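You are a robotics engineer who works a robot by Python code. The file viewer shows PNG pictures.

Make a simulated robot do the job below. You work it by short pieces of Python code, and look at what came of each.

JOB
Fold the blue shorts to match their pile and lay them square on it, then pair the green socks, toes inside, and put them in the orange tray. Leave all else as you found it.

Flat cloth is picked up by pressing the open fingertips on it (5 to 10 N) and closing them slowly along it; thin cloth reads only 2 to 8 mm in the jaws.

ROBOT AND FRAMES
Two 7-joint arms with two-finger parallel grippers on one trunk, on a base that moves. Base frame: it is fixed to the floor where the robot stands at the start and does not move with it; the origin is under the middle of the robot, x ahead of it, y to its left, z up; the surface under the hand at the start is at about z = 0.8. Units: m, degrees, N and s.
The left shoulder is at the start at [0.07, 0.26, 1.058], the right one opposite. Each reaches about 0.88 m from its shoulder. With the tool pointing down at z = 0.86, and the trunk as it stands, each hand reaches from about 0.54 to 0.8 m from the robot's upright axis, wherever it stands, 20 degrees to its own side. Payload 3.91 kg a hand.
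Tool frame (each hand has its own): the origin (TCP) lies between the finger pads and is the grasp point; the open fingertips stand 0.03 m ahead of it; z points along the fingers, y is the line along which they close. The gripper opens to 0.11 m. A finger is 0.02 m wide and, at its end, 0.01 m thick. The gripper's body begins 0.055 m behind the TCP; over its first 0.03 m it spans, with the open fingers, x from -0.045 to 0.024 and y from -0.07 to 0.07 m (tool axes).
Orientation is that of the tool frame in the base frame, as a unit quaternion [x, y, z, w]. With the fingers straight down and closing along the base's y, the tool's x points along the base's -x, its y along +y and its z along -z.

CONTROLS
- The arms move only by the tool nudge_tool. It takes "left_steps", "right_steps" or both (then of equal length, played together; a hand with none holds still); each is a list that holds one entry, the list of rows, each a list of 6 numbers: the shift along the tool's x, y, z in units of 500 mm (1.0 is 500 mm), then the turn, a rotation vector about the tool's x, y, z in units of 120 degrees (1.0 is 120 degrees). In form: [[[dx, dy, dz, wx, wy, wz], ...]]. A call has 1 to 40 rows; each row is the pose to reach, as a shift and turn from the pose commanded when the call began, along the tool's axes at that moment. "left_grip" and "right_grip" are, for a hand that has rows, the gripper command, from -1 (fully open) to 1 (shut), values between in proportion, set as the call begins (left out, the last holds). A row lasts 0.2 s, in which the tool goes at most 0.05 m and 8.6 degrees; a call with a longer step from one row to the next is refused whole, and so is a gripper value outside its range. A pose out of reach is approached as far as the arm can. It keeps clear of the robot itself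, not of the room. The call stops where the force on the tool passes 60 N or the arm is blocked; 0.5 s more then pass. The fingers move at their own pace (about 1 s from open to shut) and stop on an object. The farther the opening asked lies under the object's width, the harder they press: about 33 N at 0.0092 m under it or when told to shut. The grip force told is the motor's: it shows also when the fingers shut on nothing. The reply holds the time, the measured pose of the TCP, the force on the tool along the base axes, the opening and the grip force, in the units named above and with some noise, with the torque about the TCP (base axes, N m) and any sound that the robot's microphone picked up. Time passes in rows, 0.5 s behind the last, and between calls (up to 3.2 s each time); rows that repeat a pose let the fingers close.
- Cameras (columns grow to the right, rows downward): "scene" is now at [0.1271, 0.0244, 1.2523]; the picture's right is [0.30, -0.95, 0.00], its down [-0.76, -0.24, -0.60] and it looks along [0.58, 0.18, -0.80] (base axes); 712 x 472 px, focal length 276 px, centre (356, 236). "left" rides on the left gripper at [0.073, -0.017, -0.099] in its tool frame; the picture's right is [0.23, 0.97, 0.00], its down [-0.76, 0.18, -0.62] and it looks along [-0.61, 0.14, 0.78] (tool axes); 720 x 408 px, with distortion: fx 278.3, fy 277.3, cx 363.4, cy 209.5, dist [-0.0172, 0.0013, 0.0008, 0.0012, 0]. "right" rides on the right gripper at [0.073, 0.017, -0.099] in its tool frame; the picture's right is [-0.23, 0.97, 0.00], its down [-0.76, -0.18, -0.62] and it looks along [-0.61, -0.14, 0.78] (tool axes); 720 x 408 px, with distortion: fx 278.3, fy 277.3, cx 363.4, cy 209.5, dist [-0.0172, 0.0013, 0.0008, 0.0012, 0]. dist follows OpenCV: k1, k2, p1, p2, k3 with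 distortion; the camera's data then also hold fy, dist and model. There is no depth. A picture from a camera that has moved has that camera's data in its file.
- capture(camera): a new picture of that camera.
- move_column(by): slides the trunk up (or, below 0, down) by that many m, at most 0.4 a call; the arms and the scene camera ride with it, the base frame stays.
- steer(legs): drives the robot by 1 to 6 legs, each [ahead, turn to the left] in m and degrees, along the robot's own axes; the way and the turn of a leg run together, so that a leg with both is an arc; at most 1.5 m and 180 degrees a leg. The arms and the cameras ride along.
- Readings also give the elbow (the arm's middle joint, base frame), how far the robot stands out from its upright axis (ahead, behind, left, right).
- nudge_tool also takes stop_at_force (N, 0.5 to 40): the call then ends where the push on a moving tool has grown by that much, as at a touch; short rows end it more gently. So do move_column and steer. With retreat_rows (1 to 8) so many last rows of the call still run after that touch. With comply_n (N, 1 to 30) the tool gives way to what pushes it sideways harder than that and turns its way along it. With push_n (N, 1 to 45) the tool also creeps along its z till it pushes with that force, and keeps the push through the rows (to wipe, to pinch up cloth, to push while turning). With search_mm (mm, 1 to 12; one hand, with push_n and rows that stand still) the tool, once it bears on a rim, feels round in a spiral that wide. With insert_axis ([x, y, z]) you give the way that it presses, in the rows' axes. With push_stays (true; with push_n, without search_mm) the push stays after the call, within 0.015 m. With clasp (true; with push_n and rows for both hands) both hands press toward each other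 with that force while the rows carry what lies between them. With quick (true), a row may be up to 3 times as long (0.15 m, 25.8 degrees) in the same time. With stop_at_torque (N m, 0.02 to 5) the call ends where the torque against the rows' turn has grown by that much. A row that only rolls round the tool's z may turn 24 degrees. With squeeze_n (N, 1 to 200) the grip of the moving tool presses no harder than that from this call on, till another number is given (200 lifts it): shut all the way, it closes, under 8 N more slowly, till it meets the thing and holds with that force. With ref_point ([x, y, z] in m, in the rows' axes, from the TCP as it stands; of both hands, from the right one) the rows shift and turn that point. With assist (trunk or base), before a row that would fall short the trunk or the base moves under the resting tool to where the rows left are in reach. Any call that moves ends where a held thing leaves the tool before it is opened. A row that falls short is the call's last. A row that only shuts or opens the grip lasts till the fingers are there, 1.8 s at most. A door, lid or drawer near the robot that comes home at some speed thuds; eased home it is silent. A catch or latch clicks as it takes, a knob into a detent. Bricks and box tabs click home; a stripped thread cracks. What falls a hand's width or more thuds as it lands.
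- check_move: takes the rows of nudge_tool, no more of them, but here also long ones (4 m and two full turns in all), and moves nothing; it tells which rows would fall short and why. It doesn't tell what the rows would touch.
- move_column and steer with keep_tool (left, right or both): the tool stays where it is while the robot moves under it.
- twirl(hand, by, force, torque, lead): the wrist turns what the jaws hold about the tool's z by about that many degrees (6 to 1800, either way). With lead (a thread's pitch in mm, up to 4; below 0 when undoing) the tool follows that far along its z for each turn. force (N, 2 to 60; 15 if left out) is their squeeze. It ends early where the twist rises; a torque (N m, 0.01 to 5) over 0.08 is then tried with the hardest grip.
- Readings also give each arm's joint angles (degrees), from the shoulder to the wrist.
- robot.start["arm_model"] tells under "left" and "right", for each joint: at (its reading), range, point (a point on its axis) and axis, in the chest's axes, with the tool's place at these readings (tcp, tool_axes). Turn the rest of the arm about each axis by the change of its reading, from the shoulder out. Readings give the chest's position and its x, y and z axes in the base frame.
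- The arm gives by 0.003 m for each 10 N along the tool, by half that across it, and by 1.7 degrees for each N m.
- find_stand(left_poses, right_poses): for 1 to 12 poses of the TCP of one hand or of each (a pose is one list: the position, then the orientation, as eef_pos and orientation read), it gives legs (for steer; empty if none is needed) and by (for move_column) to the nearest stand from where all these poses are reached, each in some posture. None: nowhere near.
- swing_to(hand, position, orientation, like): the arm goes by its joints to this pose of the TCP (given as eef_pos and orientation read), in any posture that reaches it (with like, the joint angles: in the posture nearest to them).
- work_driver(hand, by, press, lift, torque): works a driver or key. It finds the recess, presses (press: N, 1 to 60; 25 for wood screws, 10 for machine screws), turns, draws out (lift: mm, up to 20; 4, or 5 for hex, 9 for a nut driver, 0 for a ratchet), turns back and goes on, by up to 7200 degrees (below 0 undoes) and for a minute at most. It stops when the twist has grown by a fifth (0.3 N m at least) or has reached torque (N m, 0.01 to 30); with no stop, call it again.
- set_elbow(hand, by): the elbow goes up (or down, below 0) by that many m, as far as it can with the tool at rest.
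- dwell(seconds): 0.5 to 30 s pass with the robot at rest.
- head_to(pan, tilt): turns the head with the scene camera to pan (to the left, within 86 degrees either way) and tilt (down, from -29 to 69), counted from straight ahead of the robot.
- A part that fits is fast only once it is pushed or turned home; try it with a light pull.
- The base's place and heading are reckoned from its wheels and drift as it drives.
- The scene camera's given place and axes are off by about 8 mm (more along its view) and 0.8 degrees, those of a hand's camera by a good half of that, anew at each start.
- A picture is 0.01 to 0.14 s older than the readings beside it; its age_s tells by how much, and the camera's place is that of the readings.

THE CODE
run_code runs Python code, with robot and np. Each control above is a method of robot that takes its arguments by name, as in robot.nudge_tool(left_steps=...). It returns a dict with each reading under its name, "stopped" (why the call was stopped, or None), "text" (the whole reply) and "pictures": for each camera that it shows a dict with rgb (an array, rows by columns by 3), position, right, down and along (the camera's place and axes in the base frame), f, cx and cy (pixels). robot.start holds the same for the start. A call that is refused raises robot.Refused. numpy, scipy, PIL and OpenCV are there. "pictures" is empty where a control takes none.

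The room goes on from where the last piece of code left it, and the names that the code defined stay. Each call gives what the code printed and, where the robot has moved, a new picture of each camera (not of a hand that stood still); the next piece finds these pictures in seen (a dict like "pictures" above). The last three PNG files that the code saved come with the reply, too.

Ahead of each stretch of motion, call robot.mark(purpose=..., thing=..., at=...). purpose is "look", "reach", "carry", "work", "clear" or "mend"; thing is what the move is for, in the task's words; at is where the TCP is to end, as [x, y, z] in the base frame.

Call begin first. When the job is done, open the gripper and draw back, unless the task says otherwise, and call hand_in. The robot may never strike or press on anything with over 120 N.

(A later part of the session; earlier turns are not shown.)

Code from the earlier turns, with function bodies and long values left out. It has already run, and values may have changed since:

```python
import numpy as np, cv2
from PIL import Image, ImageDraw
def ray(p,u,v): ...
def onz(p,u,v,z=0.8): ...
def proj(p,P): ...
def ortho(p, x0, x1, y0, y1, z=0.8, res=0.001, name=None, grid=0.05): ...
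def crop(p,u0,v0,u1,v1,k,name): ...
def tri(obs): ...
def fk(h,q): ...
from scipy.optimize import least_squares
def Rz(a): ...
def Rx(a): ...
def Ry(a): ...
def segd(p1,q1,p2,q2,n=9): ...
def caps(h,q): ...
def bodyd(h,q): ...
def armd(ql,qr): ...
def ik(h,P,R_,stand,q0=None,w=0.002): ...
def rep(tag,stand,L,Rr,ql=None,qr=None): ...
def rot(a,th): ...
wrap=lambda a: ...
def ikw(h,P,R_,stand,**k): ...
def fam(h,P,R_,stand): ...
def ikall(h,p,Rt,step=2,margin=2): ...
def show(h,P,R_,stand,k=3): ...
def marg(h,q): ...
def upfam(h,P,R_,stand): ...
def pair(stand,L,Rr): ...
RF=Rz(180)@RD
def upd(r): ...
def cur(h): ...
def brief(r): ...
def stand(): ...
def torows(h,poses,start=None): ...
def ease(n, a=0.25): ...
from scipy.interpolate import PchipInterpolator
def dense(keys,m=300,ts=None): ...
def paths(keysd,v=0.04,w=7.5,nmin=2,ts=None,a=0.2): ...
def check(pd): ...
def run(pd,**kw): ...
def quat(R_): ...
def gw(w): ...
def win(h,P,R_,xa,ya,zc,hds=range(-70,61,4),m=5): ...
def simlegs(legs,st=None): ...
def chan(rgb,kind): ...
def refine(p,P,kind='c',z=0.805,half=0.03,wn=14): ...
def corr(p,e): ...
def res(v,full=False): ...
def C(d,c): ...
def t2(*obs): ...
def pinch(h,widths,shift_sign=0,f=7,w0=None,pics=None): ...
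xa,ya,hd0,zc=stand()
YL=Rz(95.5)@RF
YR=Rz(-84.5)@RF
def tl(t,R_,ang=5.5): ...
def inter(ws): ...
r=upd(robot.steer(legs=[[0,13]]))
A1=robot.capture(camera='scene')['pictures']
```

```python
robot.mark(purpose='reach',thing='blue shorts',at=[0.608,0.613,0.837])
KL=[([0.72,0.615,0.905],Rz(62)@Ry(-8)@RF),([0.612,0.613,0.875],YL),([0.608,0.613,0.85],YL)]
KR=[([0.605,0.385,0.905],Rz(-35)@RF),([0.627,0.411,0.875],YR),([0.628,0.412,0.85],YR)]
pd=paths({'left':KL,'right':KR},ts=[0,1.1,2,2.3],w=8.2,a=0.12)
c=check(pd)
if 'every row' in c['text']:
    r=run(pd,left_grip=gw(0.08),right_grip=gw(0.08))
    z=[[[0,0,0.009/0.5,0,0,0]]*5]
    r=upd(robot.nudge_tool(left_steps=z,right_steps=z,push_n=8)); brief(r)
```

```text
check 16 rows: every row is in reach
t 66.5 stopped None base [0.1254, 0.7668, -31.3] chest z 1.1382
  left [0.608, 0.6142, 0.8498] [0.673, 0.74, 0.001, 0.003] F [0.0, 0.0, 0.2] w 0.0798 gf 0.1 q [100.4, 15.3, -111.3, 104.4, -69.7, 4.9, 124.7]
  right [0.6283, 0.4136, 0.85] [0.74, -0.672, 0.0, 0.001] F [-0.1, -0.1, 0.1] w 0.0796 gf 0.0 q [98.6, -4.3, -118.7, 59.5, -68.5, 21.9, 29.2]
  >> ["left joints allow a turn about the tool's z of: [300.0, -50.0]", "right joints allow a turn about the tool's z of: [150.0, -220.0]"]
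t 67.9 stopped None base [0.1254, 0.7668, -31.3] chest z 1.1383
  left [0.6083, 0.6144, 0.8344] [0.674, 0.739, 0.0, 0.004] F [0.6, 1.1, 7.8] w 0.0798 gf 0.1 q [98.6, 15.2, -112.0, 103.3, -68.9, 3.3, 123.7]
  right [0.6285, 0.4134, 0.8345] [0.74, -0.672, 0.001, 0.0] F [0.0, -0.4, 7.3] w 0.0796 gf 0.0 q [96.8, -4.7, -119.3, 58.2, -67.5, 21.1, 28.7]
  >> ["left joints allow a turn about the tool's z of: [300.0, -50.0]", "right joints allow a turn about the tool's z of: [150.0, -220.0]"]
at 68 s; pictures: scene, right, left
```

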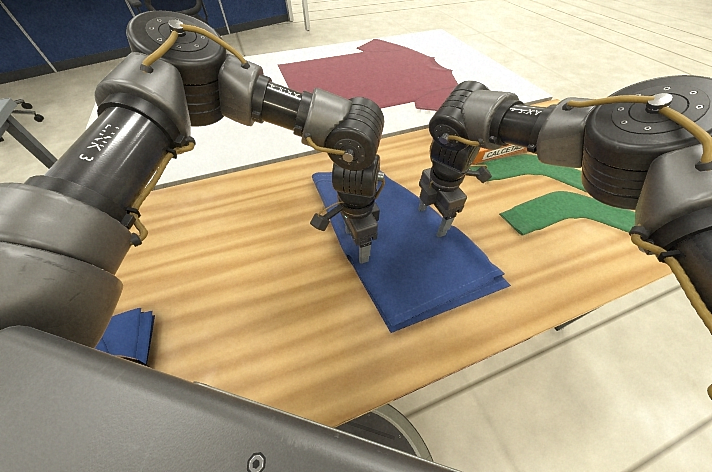

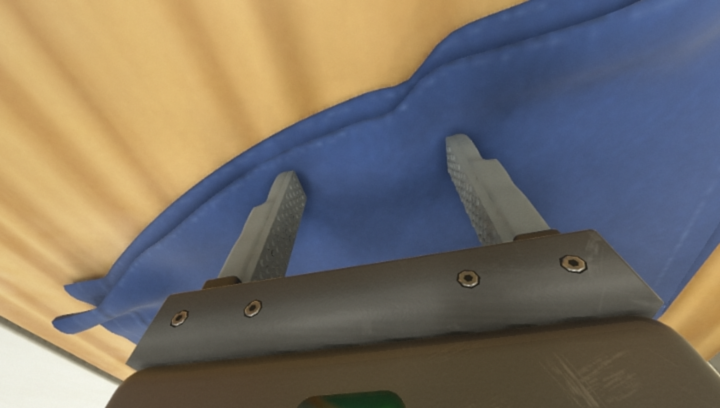

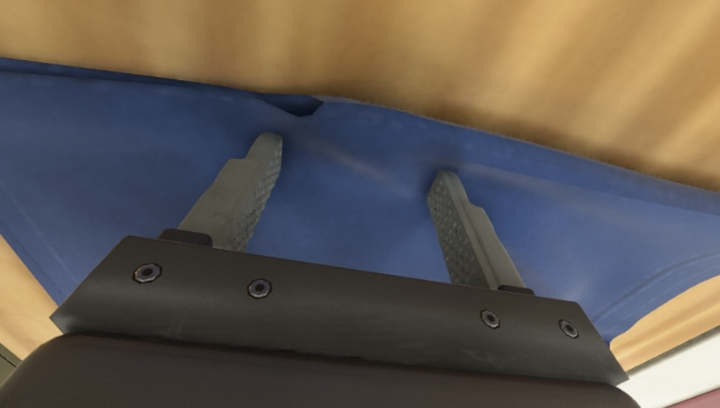

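```python
robot.mark(purpose='work',thing='blue shorts',at=[0.608,0.614,0.834])
pp=[]
for w1 in (0.055,0.03,0.0):
    z=[[[0]*6]*(2 if w1 else 3)]
    r=upd(robot.nudge_tool(left_steps=z,right_steps=z,left_grip=gw(w1),right_grip=gw(w1),push_n=8))
    print(r['clock'],[(r[h+'_eef_pos'],r[h+'_contact_force'],r[h+'_gripper_width'],r[h+'_finger_force']) for h in ('left','right')],r['stopped'])
    pp.append([robot.capture(camera=h)['pictures'][h] for h in ('left','right')])
Image.fromarray(np.vstack([np.hstack([cv2.resize(p['rgb'][20:260,190:550],None,fx=2,fy=2,interpolation=cv2.INTER_CUBIC) for p in q]) for q in pp])).save('c1.png')
```

```text
69.7 [([0.6074, 0.6138, 0.8343], [0.6, -0.8, 9.3], 0.0556, 1.5), ([0.6275, 0.4137, 0.8345], [-0.9, 0.1, 7.9], 0.0549, 1.7)] None
70.8 [([0.6069, 0.6138, 0.8346], [-1.2, -0.5, 8.6], 0.0309, 3.0), ([0.6276, 0.4137, 0.8346], [-0.3, -0.4, 7.9], 0.0302, 2.3)] None
72.6 [([0.6064, 0.6131, 0.8361], [-1.6, -0.9, 8.6], 0.0088, 33.4), ([0.6272, 0.4138, 0.8359], [-1.2, 0.2, 8.2], 0.0104, 31.2)] None
at 73 s; pictures: scene, right, left, c1.png
```

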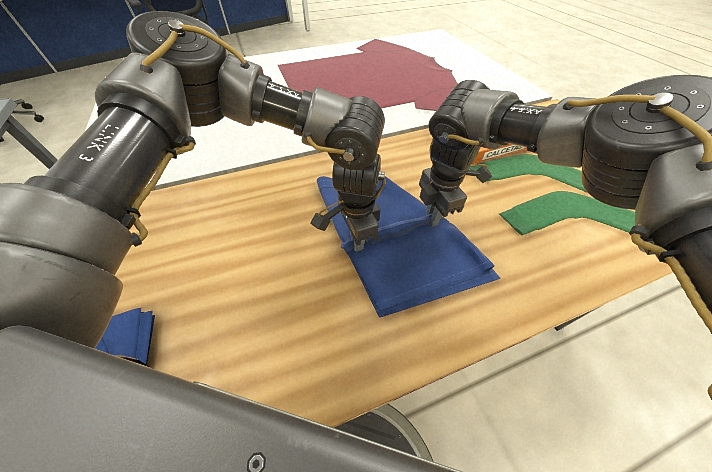

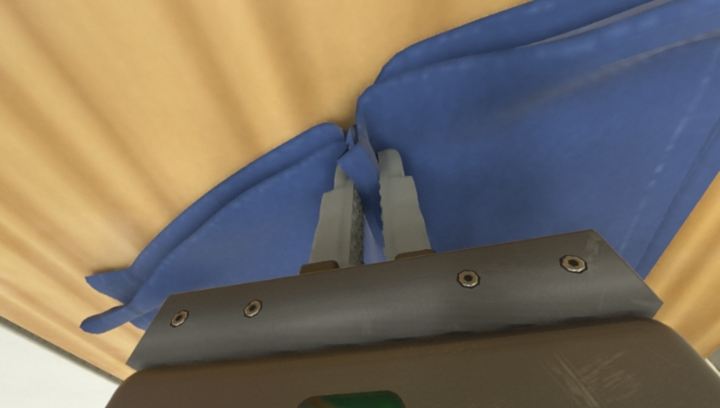

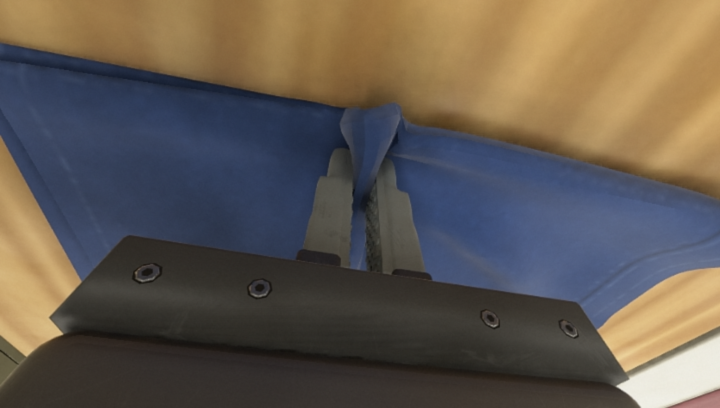

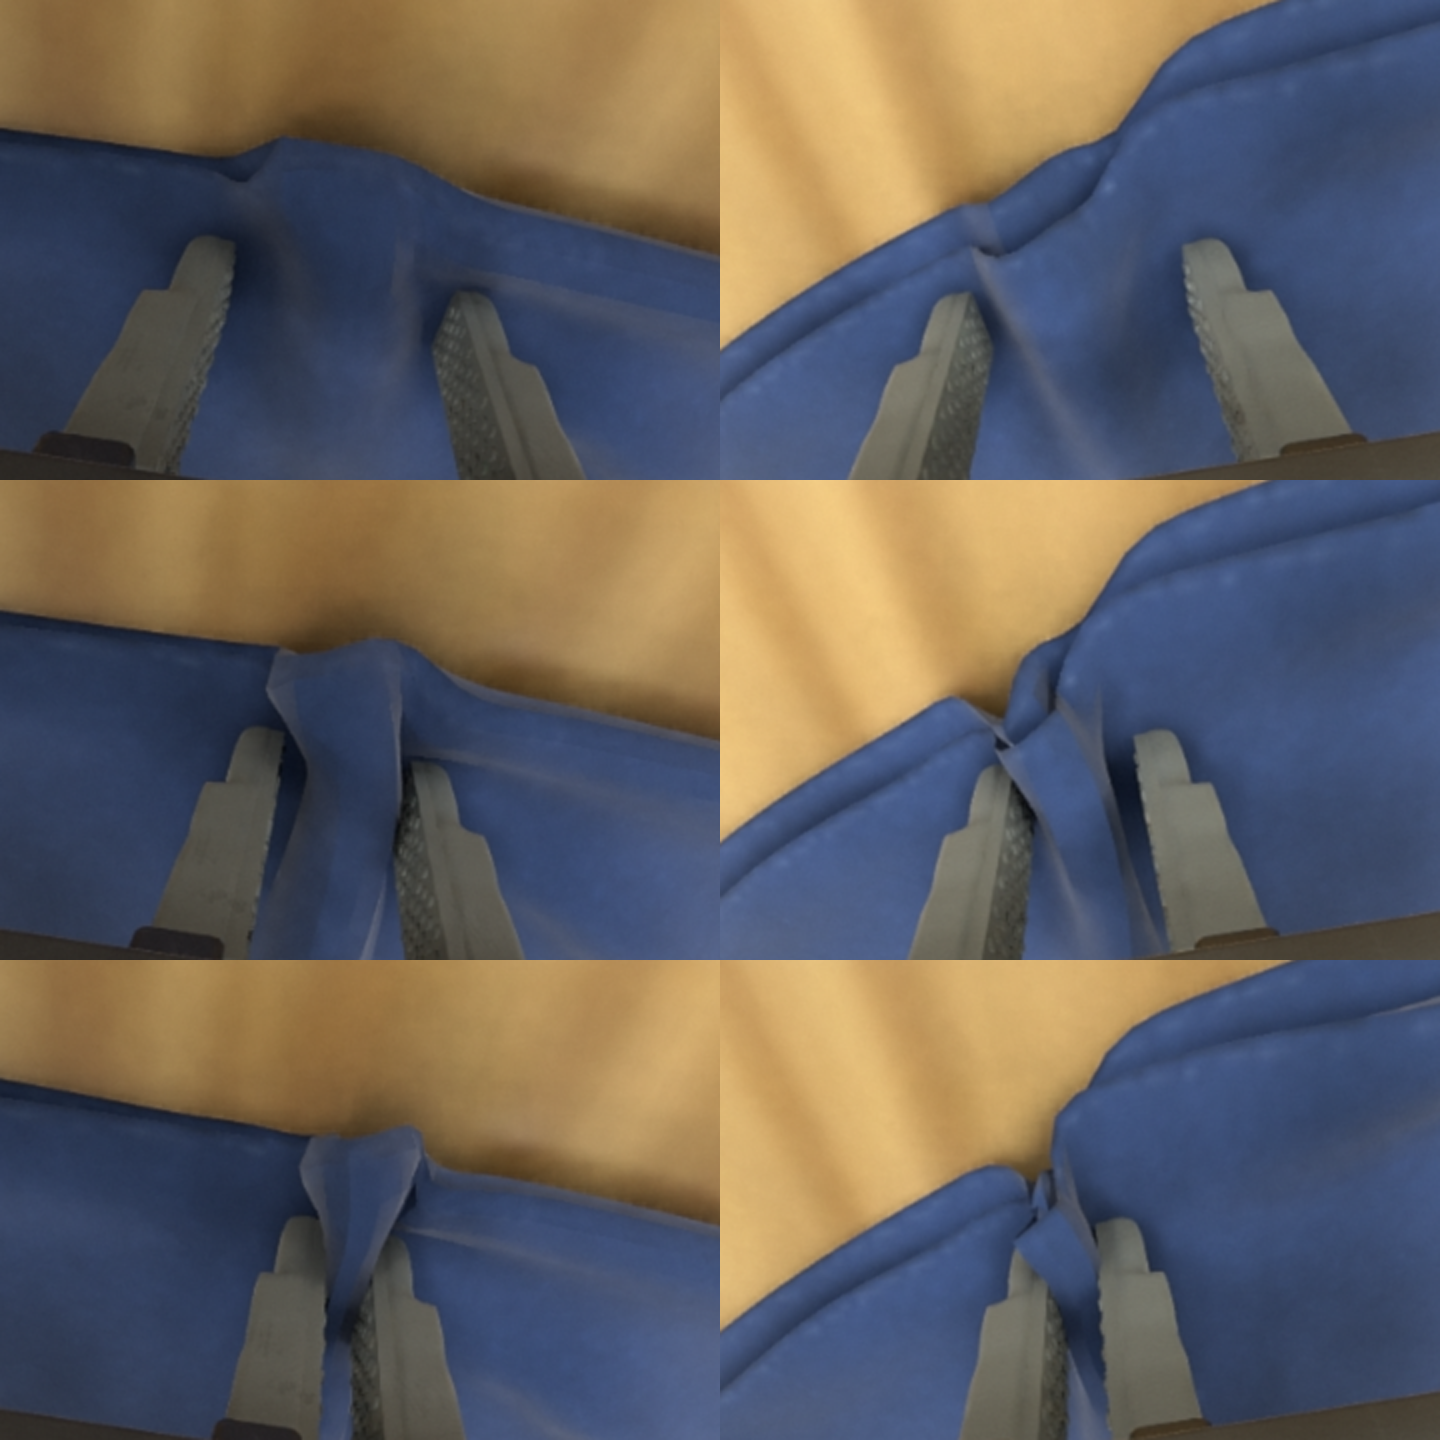

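```python
robot.mark(purpose='carry',thing='blue shorts',at=[0.605,0.612,1.13])
pd=paths({'left':[([0.600,0.6125,1.13],YL)],'right':[([0.6205,0.4125,1.13],YR)]},v=0.032,a=0.25)
c=check(pd)
if 'every row' in c['text']: r=run(pd)
```

```text
check 12 rows: every row is in reach
t 75.4 stopped None base [0.1254, 0.7668, -31.3] chest z 1.1385
  left [0.6024, 0.6115, 1.1266] [0.67, 0.742, 0.002, -0.004] F [0.1, -0.5, -1.3] w 0.0087 gf 33.0 q [137.7, 11.9, -115.3, 97.7, -70.4, 44.6, 119.9]
  right [0.6217, 0.4116, 1.126] [0.742, -0.67, -0.001, 0.0] F [0.0, 0.6, -1.3] w 0.0097 gf 29.1 q [130.4, -12.5, -138.5, 53.3, -69.1, 64.7, 23.1]
  >> ["left joints allow a turn about the tool's z of: [300.0, -50.0]", "right joints allow a turn about the tool's z of: [160.0, -210.0]"]
at 76 s; pictures: scene, right, left
```

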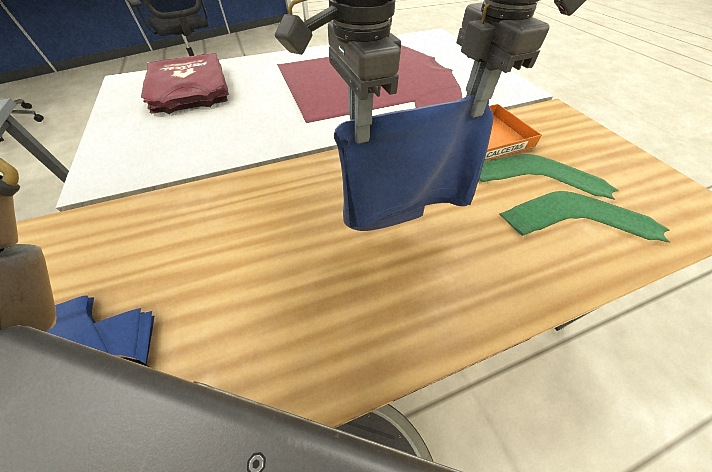

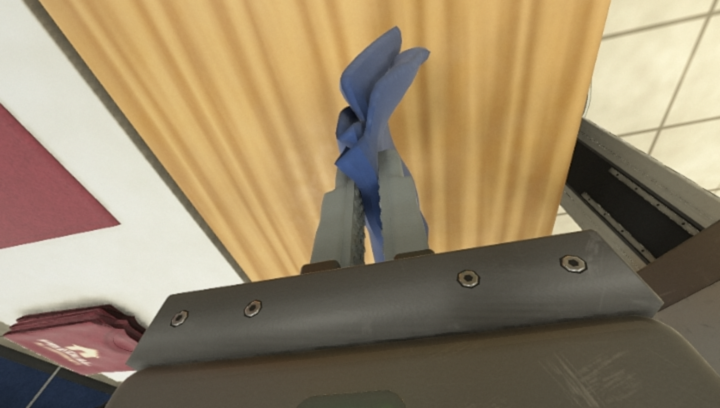

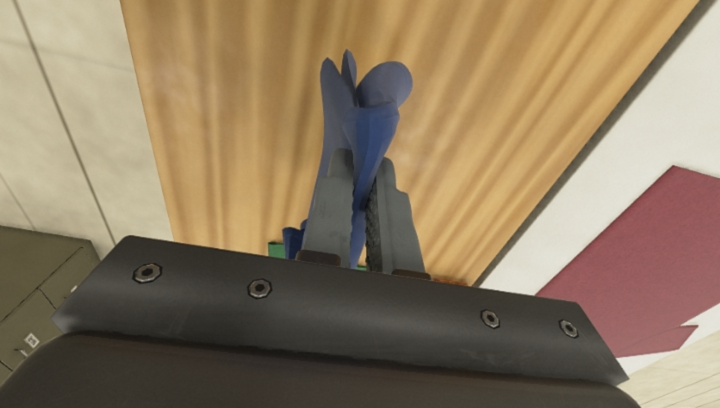

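```python
st=stand(); tgt=np.array([-0.11,0.98,22])
sol=least_squares(lambda v:(simlegs([[v[0],v[1]],[0,v[2]]])-tgt)*[1,1,0.01],[-0.3,-20,70]).x
legs=[[float(sol[0]),float(sol[1])],[0.0,float(sol[2])]]; print(legs)
robot.mark(purpose='carry',thing='blue shorts',at=[0.30,1.27,1.127])
r=upd(robot.steer(legs=legs)); brief(r); print(stand())
A1=robot.capture(camera='scene')['pictures']
ortho(C(A1,'scene'),0.2,1.0,0.8,1.6,z=0.829,res=0.0008,name='o1.png')
```

```text
[[-0.31930866203410585, -20.9505798511537], [0.0, 74.14329423677502]]
t 81.7 stopped None base [-0.1138, 0.9885, 21.5] chest z 1.1386
  left [0.2952, 1.2738, 1.1258] [0.271, 0.963, 0.002, -0.002] F [0.5, -0.4, -1.3] w 0.0076 gf 31.8 q [137.6, 12.0, -115.1, 98.1, -70.4, 44.0, 120.1]
  right [0.466, 1.1684, 1.1255] [0.963, -0.27, 0.0, -0.001] F [-0.7, 0.2, -0.9] w 0.0093 gf 27.2 q [130.3, -12.0, -137.6, 53.9, -69.3, 63.7, 23.4]
(-0.1171, 0.9898, np.float64(21.703524459391), 1.1386)
at 82 s; pictures: scene, right, left, o1.png
```

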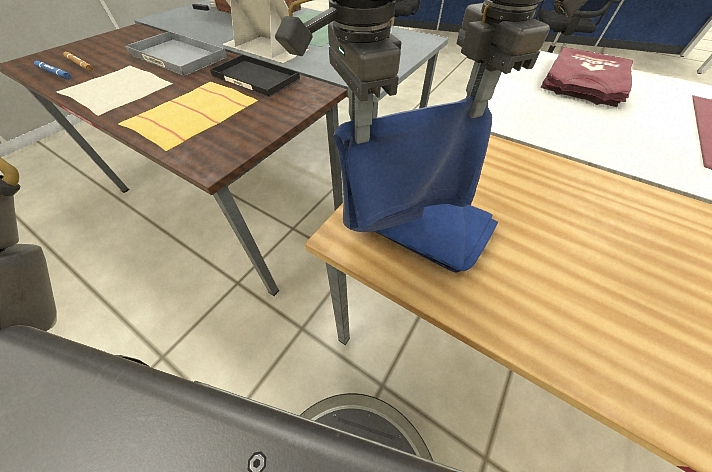

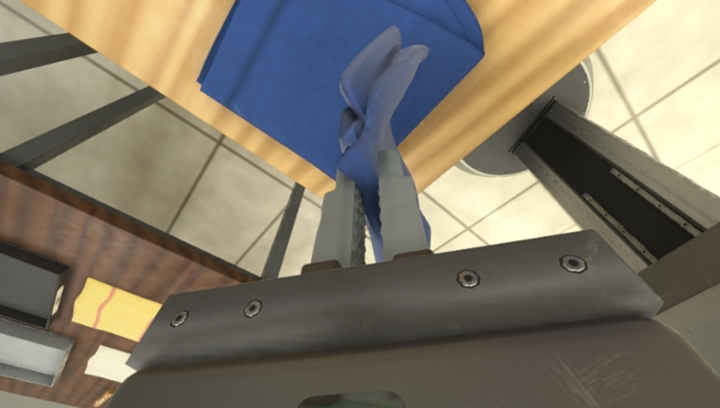

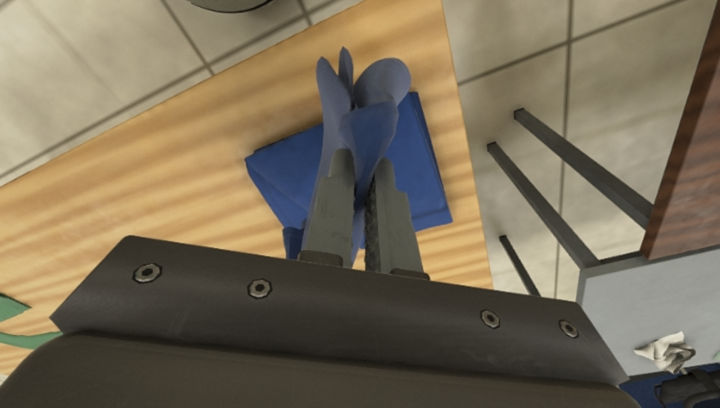

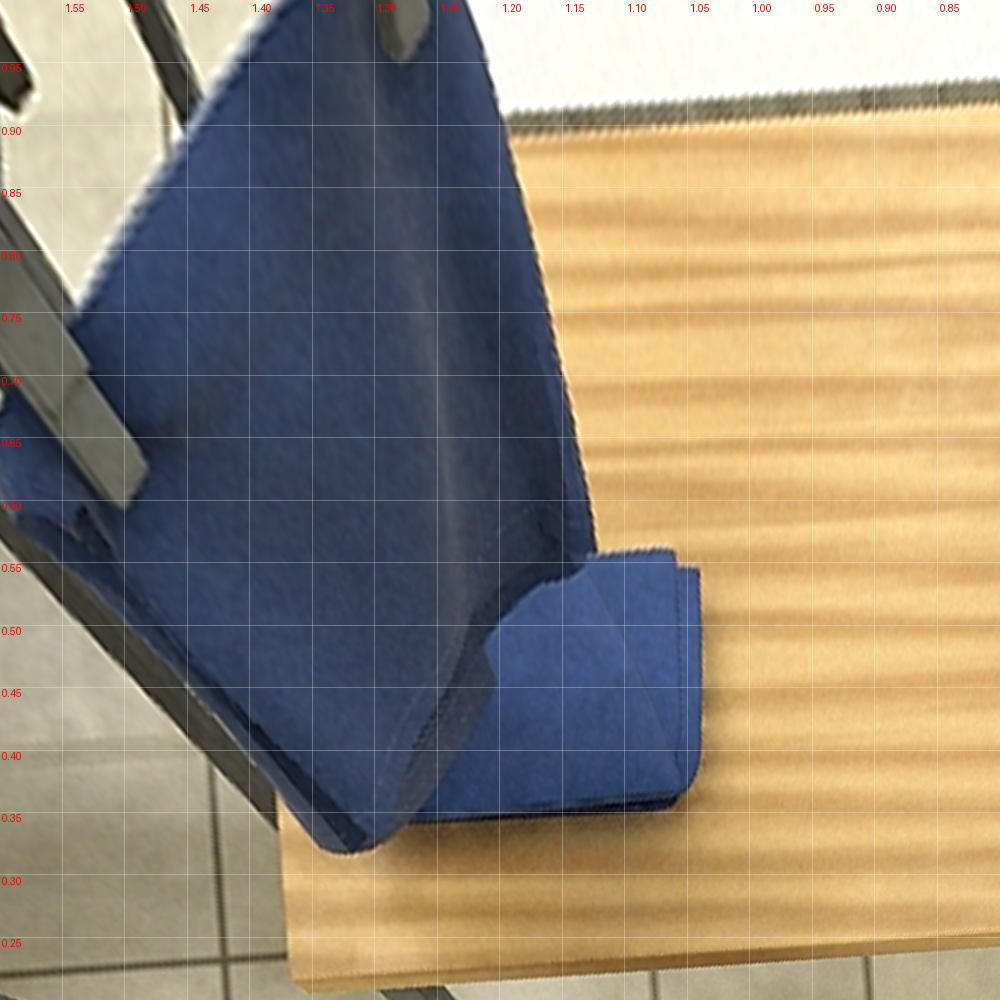

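```python
S10=dict(seen); s,l,rr=C(S10,'scene'),C(S10,'left'),C(S10,'right')
ortho(l,0.28,0.72,0.98,1.45,z=0.829,res=0.0005,name='o1.png',grid=0.02)
ortho(rr,0.28,0.72,0.98,1.45,z=0.829,res=0.0005,name='o2.png',grid=0.02)
crop(S10['scene'],320,80,520,280,5,'c1.png')
```

```text
at 82 s; pictures: o1.png, o2.png, c1.png
```

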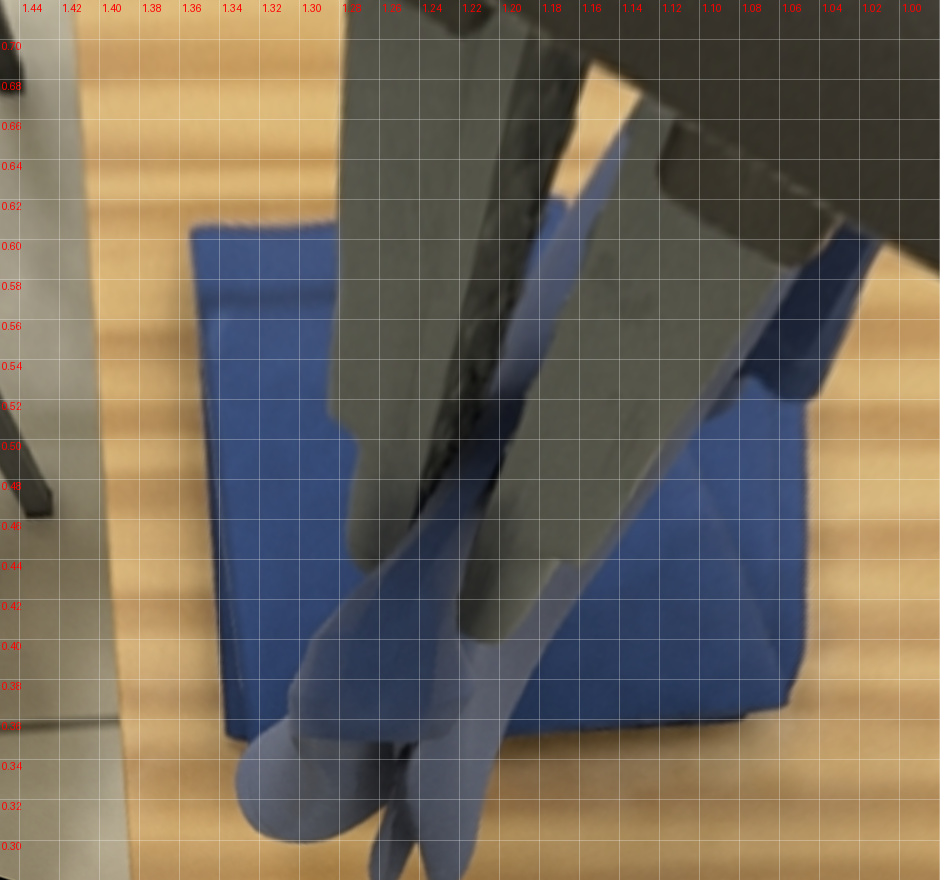

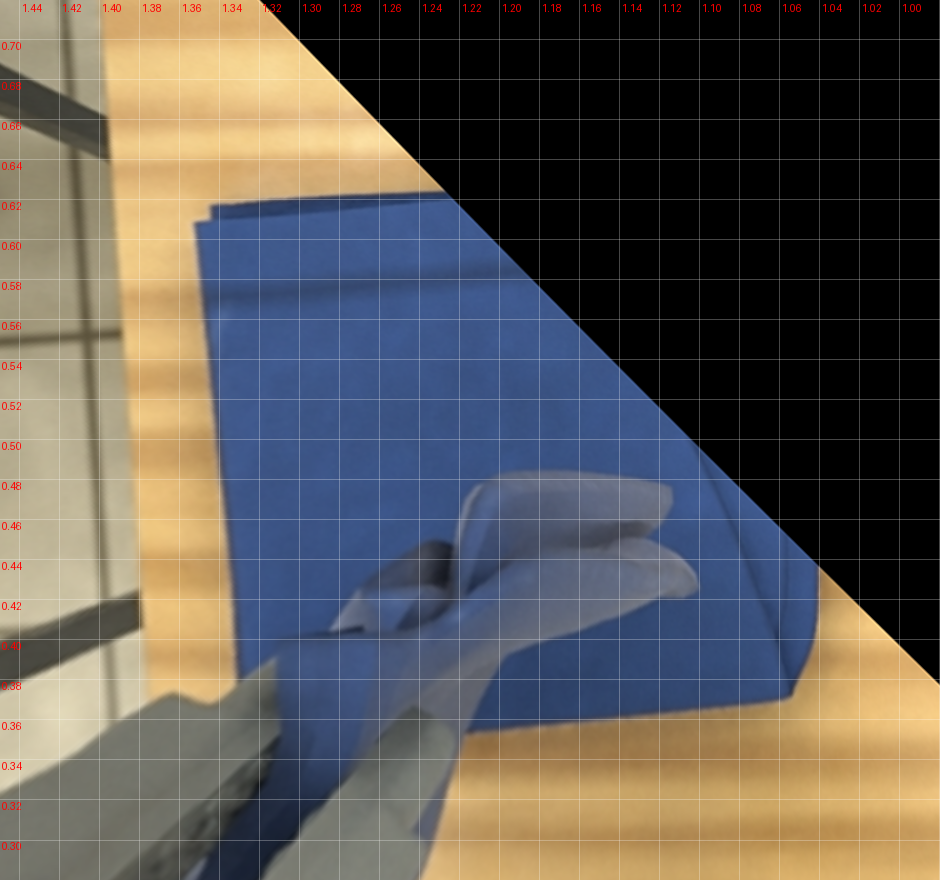

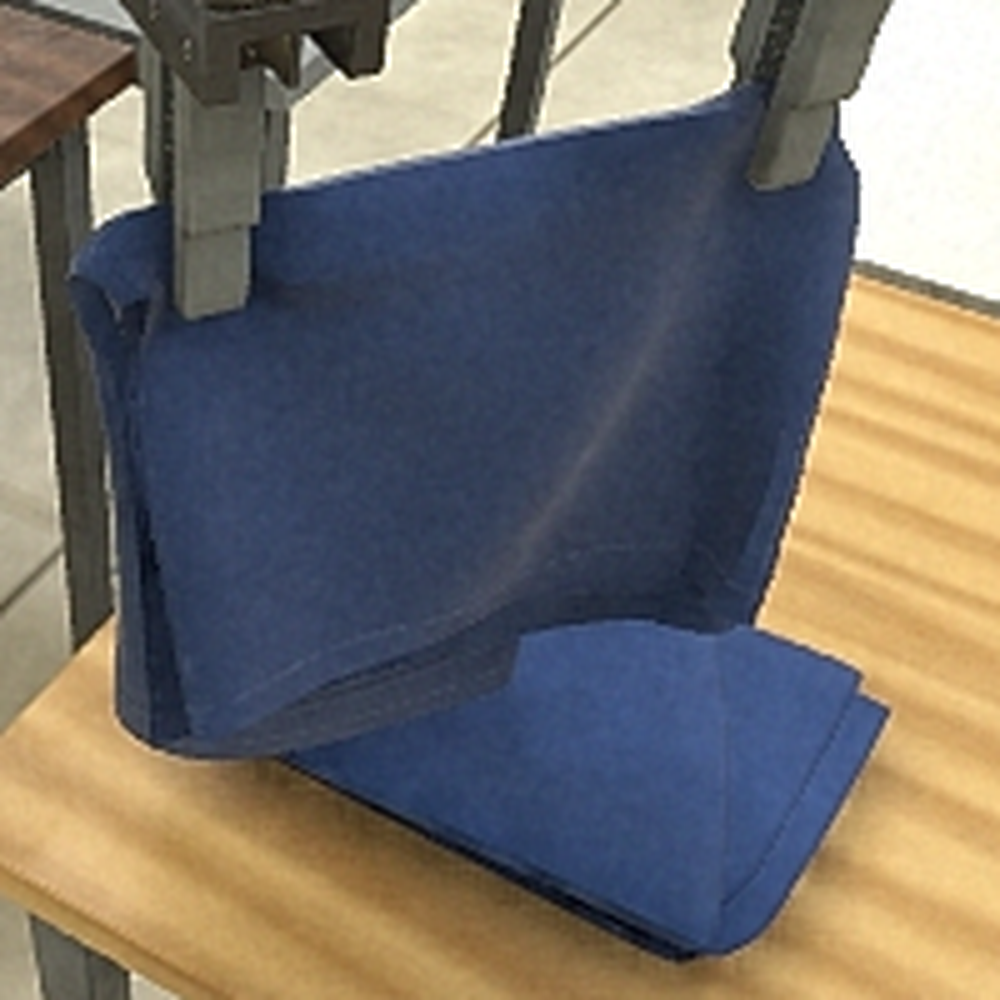

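```python
O=np.array([0.347,1.327,0]); PA=5.2; U=Rz(PA)@[1,0,0]; V=Rz(PA)@[0,-1,0]
def pairpose(ctip,psi,t,half=0.1008):
    out={}
    for h,sg in (('left',1),('right',-1)):
        R_=Rz(psi)@Ry(-t)@Rz(90*sg)@RF
        out[h]=(np.array(ctip)+Rz(psi)@[0,sg*half,0]-0.03*R_[:,2],R_)
    return out
def pileat(u,z,t,v=0.1338): return pairpose(O+u*U+v*V+[0,0,z],PA,t)
pl,Rl=cur('left'); pr,Rr=cur('right'); c0=(pl+pr)/2+[0,0,-0.03]; psi0=np.degrees(np.arctan2(*(pl-pr)[[1,0]]))-90; print(c0,psi0,np.linalg.norm(pl-pr))
c1=O+0.268*U+0.1338*V+[0,0,1.085]
def pairrows(seq): return {h:[q[h] for q in seq] for h in ('left','right')}
seq=[pairpose(c0+(c1-c0)*s+[0,0,0.012*np.sin(np.pi*s)],psi0+(PA-psi0)*s,30*s**1.5) for s in ease(14,0.3)]
pd=pairrows(seq)
UU=[0.268,0.245,0.17,0.09,0.045,0.026]; ZZ=[1.085,1.045,0.968,0.893,0.859,0.85]; TT=[30,31,33,35,35,35]
sd=np.r_[0,np.cumsum(np.hypot(np.diff(UU),np.diff(ZZ)))]
def drape(n=15): return [pileat(*[float(PchipInterpolator(sd,a)(s*sd[-1])) for a in (UU,ZZ,TT)]) for s in ease(n,0.2)]
back=[pileat(0.0,0.852,30),pileat(-0.03,0.856,24),pileat(-0.04,0.89,18)]
c=check(pairrows(seq+drape()+back))
```

```text
[0.3806  1.2211  1.09565] 58.32142977800615 0.2007034877624203
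check 32 rows: left hand would fall short: row 13, 14 (row 13: joint 3 at its end (1 is at the shoulder); short by 0.008 m and 2.0 degrees; another posture of the arm reaches the last pose; with assist the robot looks for a place from which the rows are in reach)
at 86 s; pictures: scene
```

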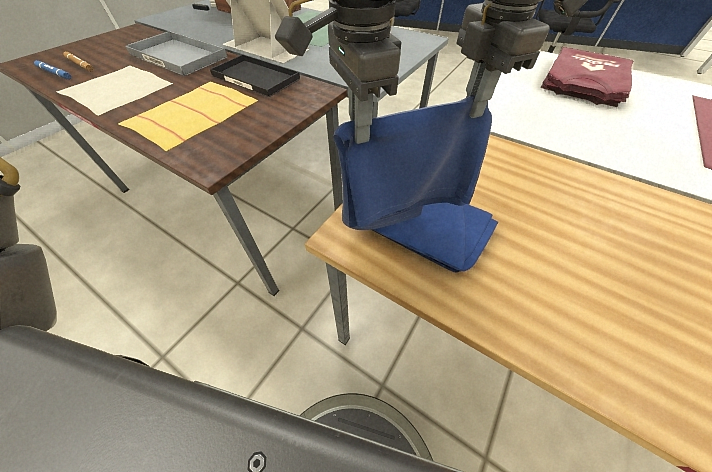

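```python
c1=O+0.263*U+0.1338*V+[0,0,1.082]
seq=[pairpose(c0+(c1-c0)*s+[0,0,0.012*np.sin(np.pi*s)],psi0+(PA-psi0)*s,37*s**1.3) for s in ease(14,0.3)]
UU=[0.263,0.243,0.17,0.09,0.045,0.026]; ZZ=[1.082,1.045,0.968,0.893,0.859,0.85]; TT=[37,37,37,36,35,35]
sd=np.r_[0,np.cumsum(np.hypot(np.diff(UU),np.diff(ZZ)))]
c=check(pairrows(seq+drape()+back))
if 'every row' in c['text']:
    robot.mark(purpose='carry',thing='blue shorts',at=[float(x) for x in seq[-1]['left'][0]])
    r=run(pairrows(seq))
```

```text
check 32 rows: every row is in reach
t 91.8 stopped None base [-0.1138, 0.9885, 21.5] chest z 1.1396
  left [0.5938, 1.3165, 1.1061] [0.637, 0.703, 0.235, 0.212] F [-0.4, -1.0, -1.6] w 0.0075 gf 31.1 q [116.8, -5.6, -125.5, 43.0, -50.0, 22.7, 46.4]
  right [0.6118, 1.1156, 1.1067] [0.701, -0.639, 0.214, -0.234] F [0.1, 0.8, -1.1] w 0.0096 gf 28.7 q [122.6, 5.1, -120.2, 67.3, -69.4, 4.0, 77.4]
  >> ["left joints allow a turn about the tool's z of: [240.0, -170.0]", "right joints allow a turn about the tool's z of: [100.0, -260.0]"]
at 92 s; pictures: scene, right, left
```

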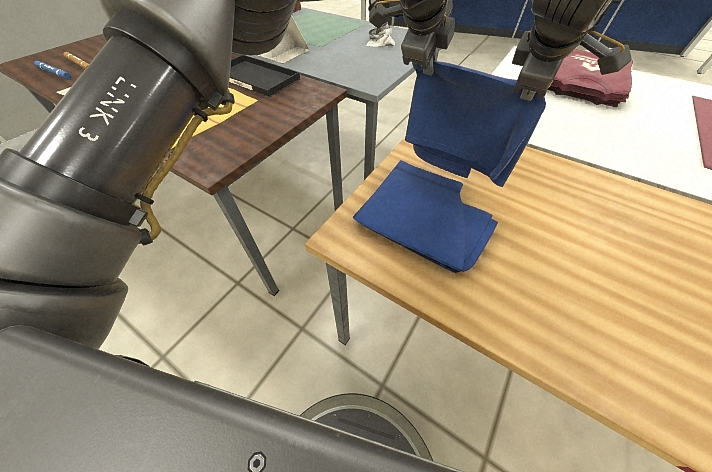

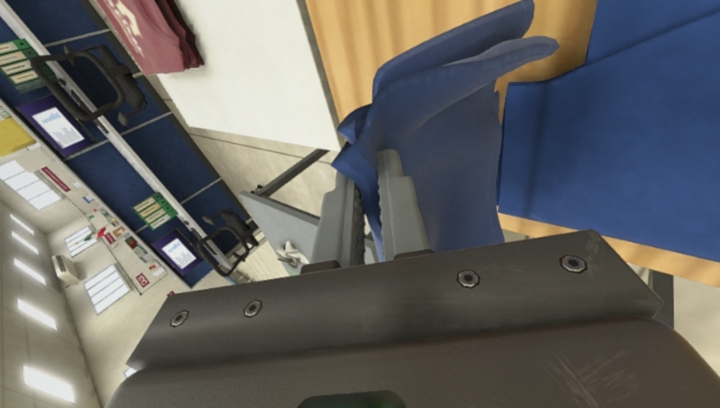

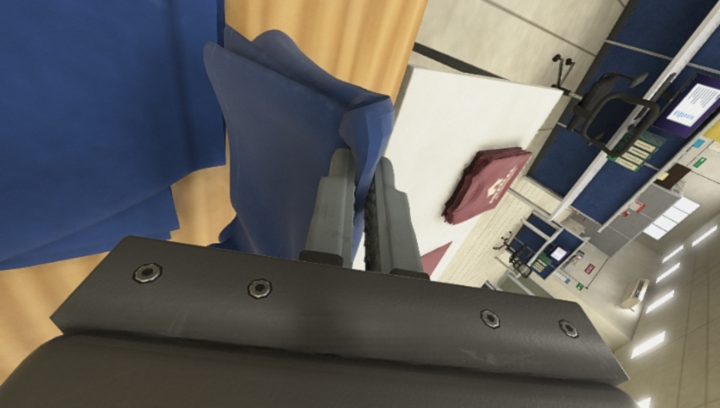

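```python
def drs(s0,s1,n): return [pileat(*[float(PchipInterpolator(sd,a)((s0+(s1-s0)*s)*sd[-1])) for a in (UU,ZZ,TT)]) for s in ease(n,0.2)]
robot.mark(purpose='carry',thing='blue shorts',at=[float(x) for x in pileat(0.026,0.85,35)['left'][0]])
r=run(pairrows(drs(0,0.58,10)))
A1=robot.capture(camera='scene')['pictures']; crop(A1['scene'],330,90,560,290,5,'c1.png')
```

```text
t 94.8 stopped None base [-0.1138, 0.9885, 21.5] chest z 1.1393
  left [0.468, 1.3056, 0.9594] [0.642, 0.699, 0.232, 0.214] F [-0.4, -1.1, -1.0] w 0.0075 gf 31.2 q [112.8, 13.1, -121.0, 94.3, -46.7, -13.0, 64.2]
  right [0.4871, 1.104, 0.959] [0.701, -0.638, 0.215, -0.235] F [0.3, 0.8, -0.3] w 0.0096 gf 28.4 q [114.9, 6.0, -119.2, 102.9, -72.8, -16.0, 111.6]
  >> ["left joints allow a turn about the tool's z of: [250.0, -120.0]", "right joints allow a turn about the tool's z of: [60.0, -290.0]"]
at 95 s; pictures: scene, right, left, c1.png
```

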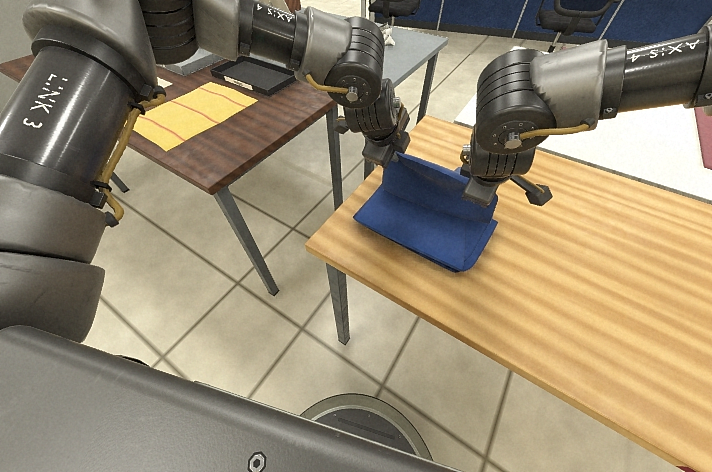

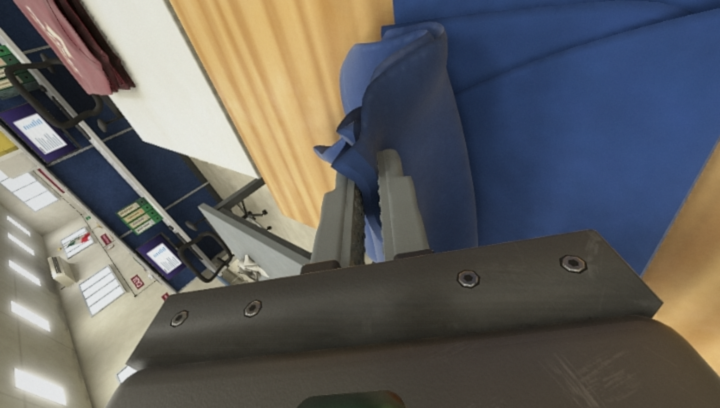

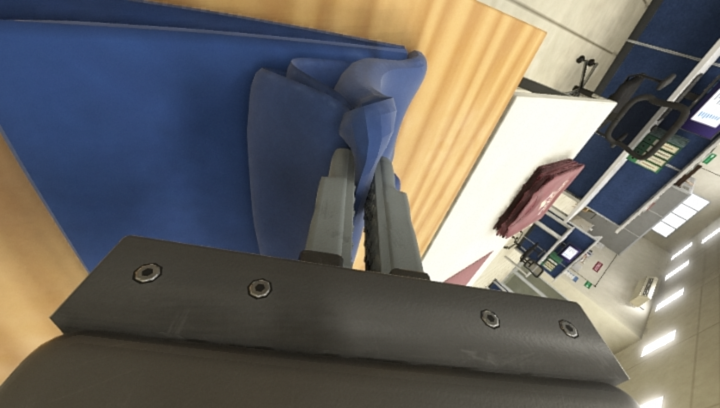

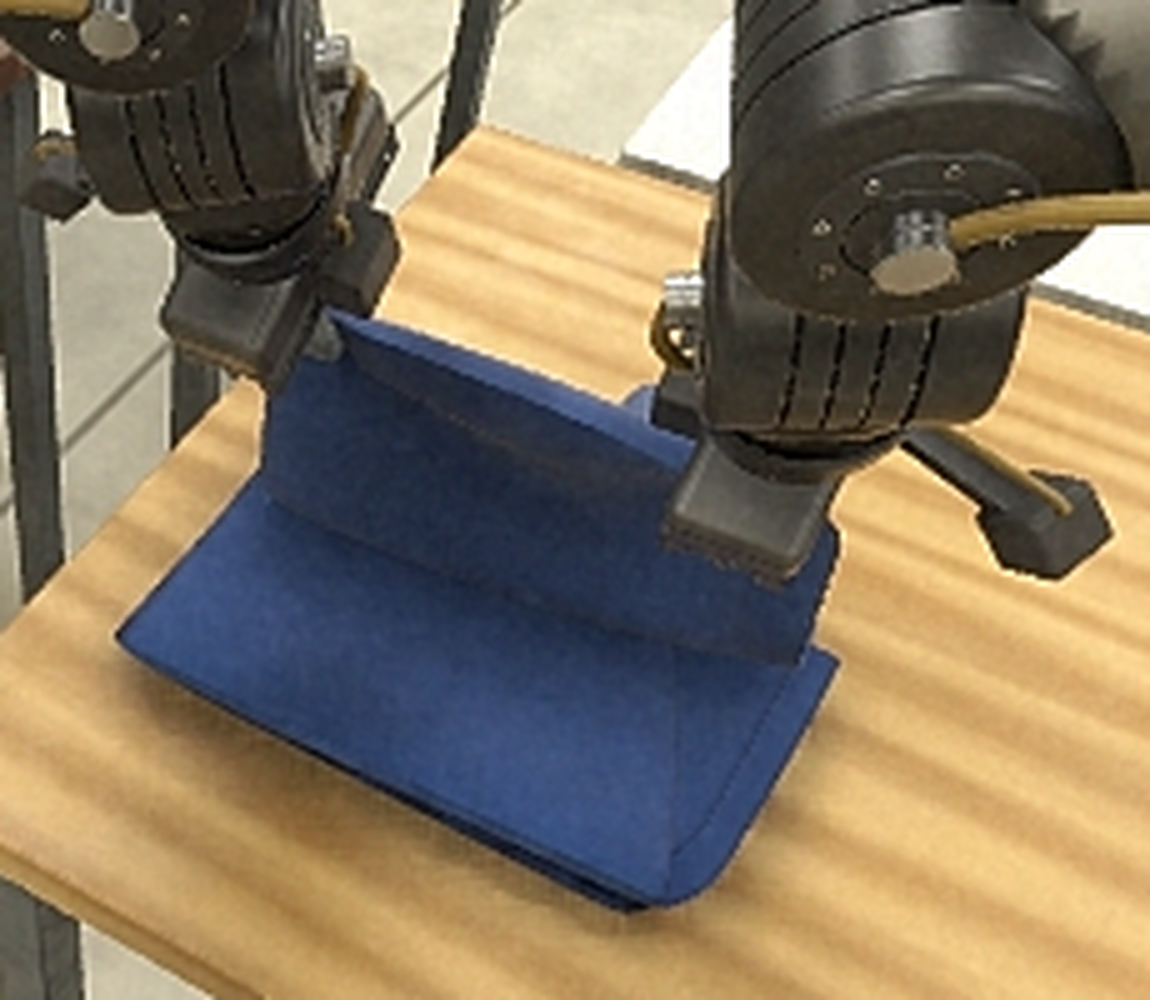

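```python
S11=dict(seen); crop(S11['right'],300,0,520,200,5,'c1.png'); crop(S11['left'],230,20,450,220,5,'c2.png')
```

```text
at 95 s; pictures: c1.png, c2.png
```

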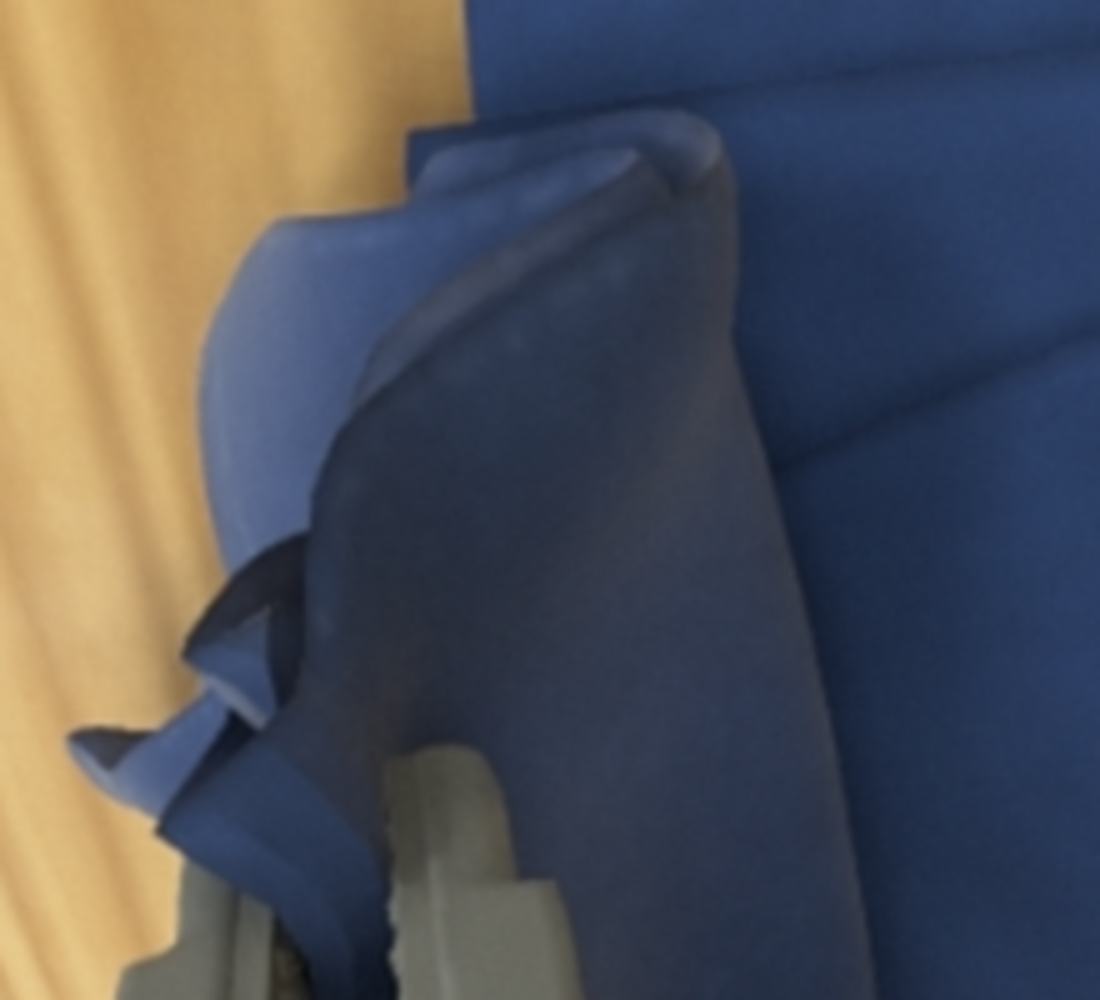

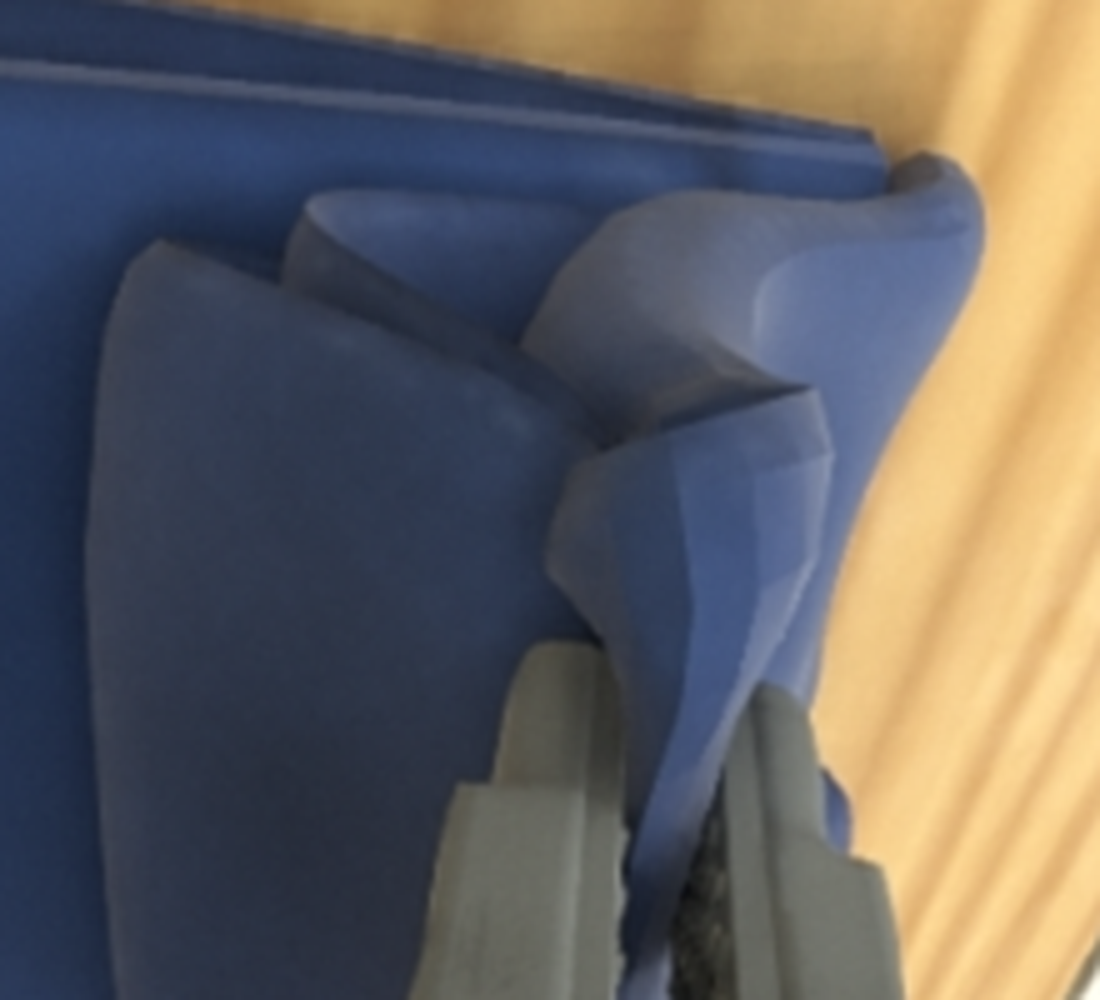

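```python
r=run(pairrows(drs(0.58,1.0,8)))
A1=robot.capture(camera='scene')['pictures']
ortho(C(A1,'scene'),0.28,0.75,0.98,1.45,z=0.84,res=0.0005,name='o1.png',grid=0.02)
ortho(C(A1,'scene'),0.28,0.75,0.98,1.45,z=0.84,res=0.0005,name='o1.png',grid=0.02)
for h in ('left','right'):
    A2=robot.capture(camera=h)['pictures']; ortho(C(A2,h),0.28,0.75,0.98,1.45,z=0.84,res=0.0005,name='o_%s.png'%h,grid=0.02)
```

```text
t 97.2 stopped None base [-0.1138, 0.9885, 21.5] chest z 1.1383
  left [0.3594, 1.2958, 0.8749] [0.645, 0.702, 0.222, 0.204] F [0.7, -0.7, -0.5] w 0.0075 gf 31.5 q [107.8, 17.0, -124.9, 116.4, -48.5, -31.4, 76.2]
  right [0.3765, 1.0952, 0.8762] [0.703, -0.646, 0.201, -0.219] F [0.8, 0.6, 0.1] w 0.0096 gf 28.3 q [112.4, -7.0, -126.6, 118.6, -71.6, -20.6, 140.4]
  >> ["left joints allow a turn about the tool's z of: [250.0, -100.0]", "right joints allow a turn about the tool's z of: [30.0, -310.0]"]
at 98 s; pictures: scene, right, left, o1.png, o_left.png, o_right.png
```

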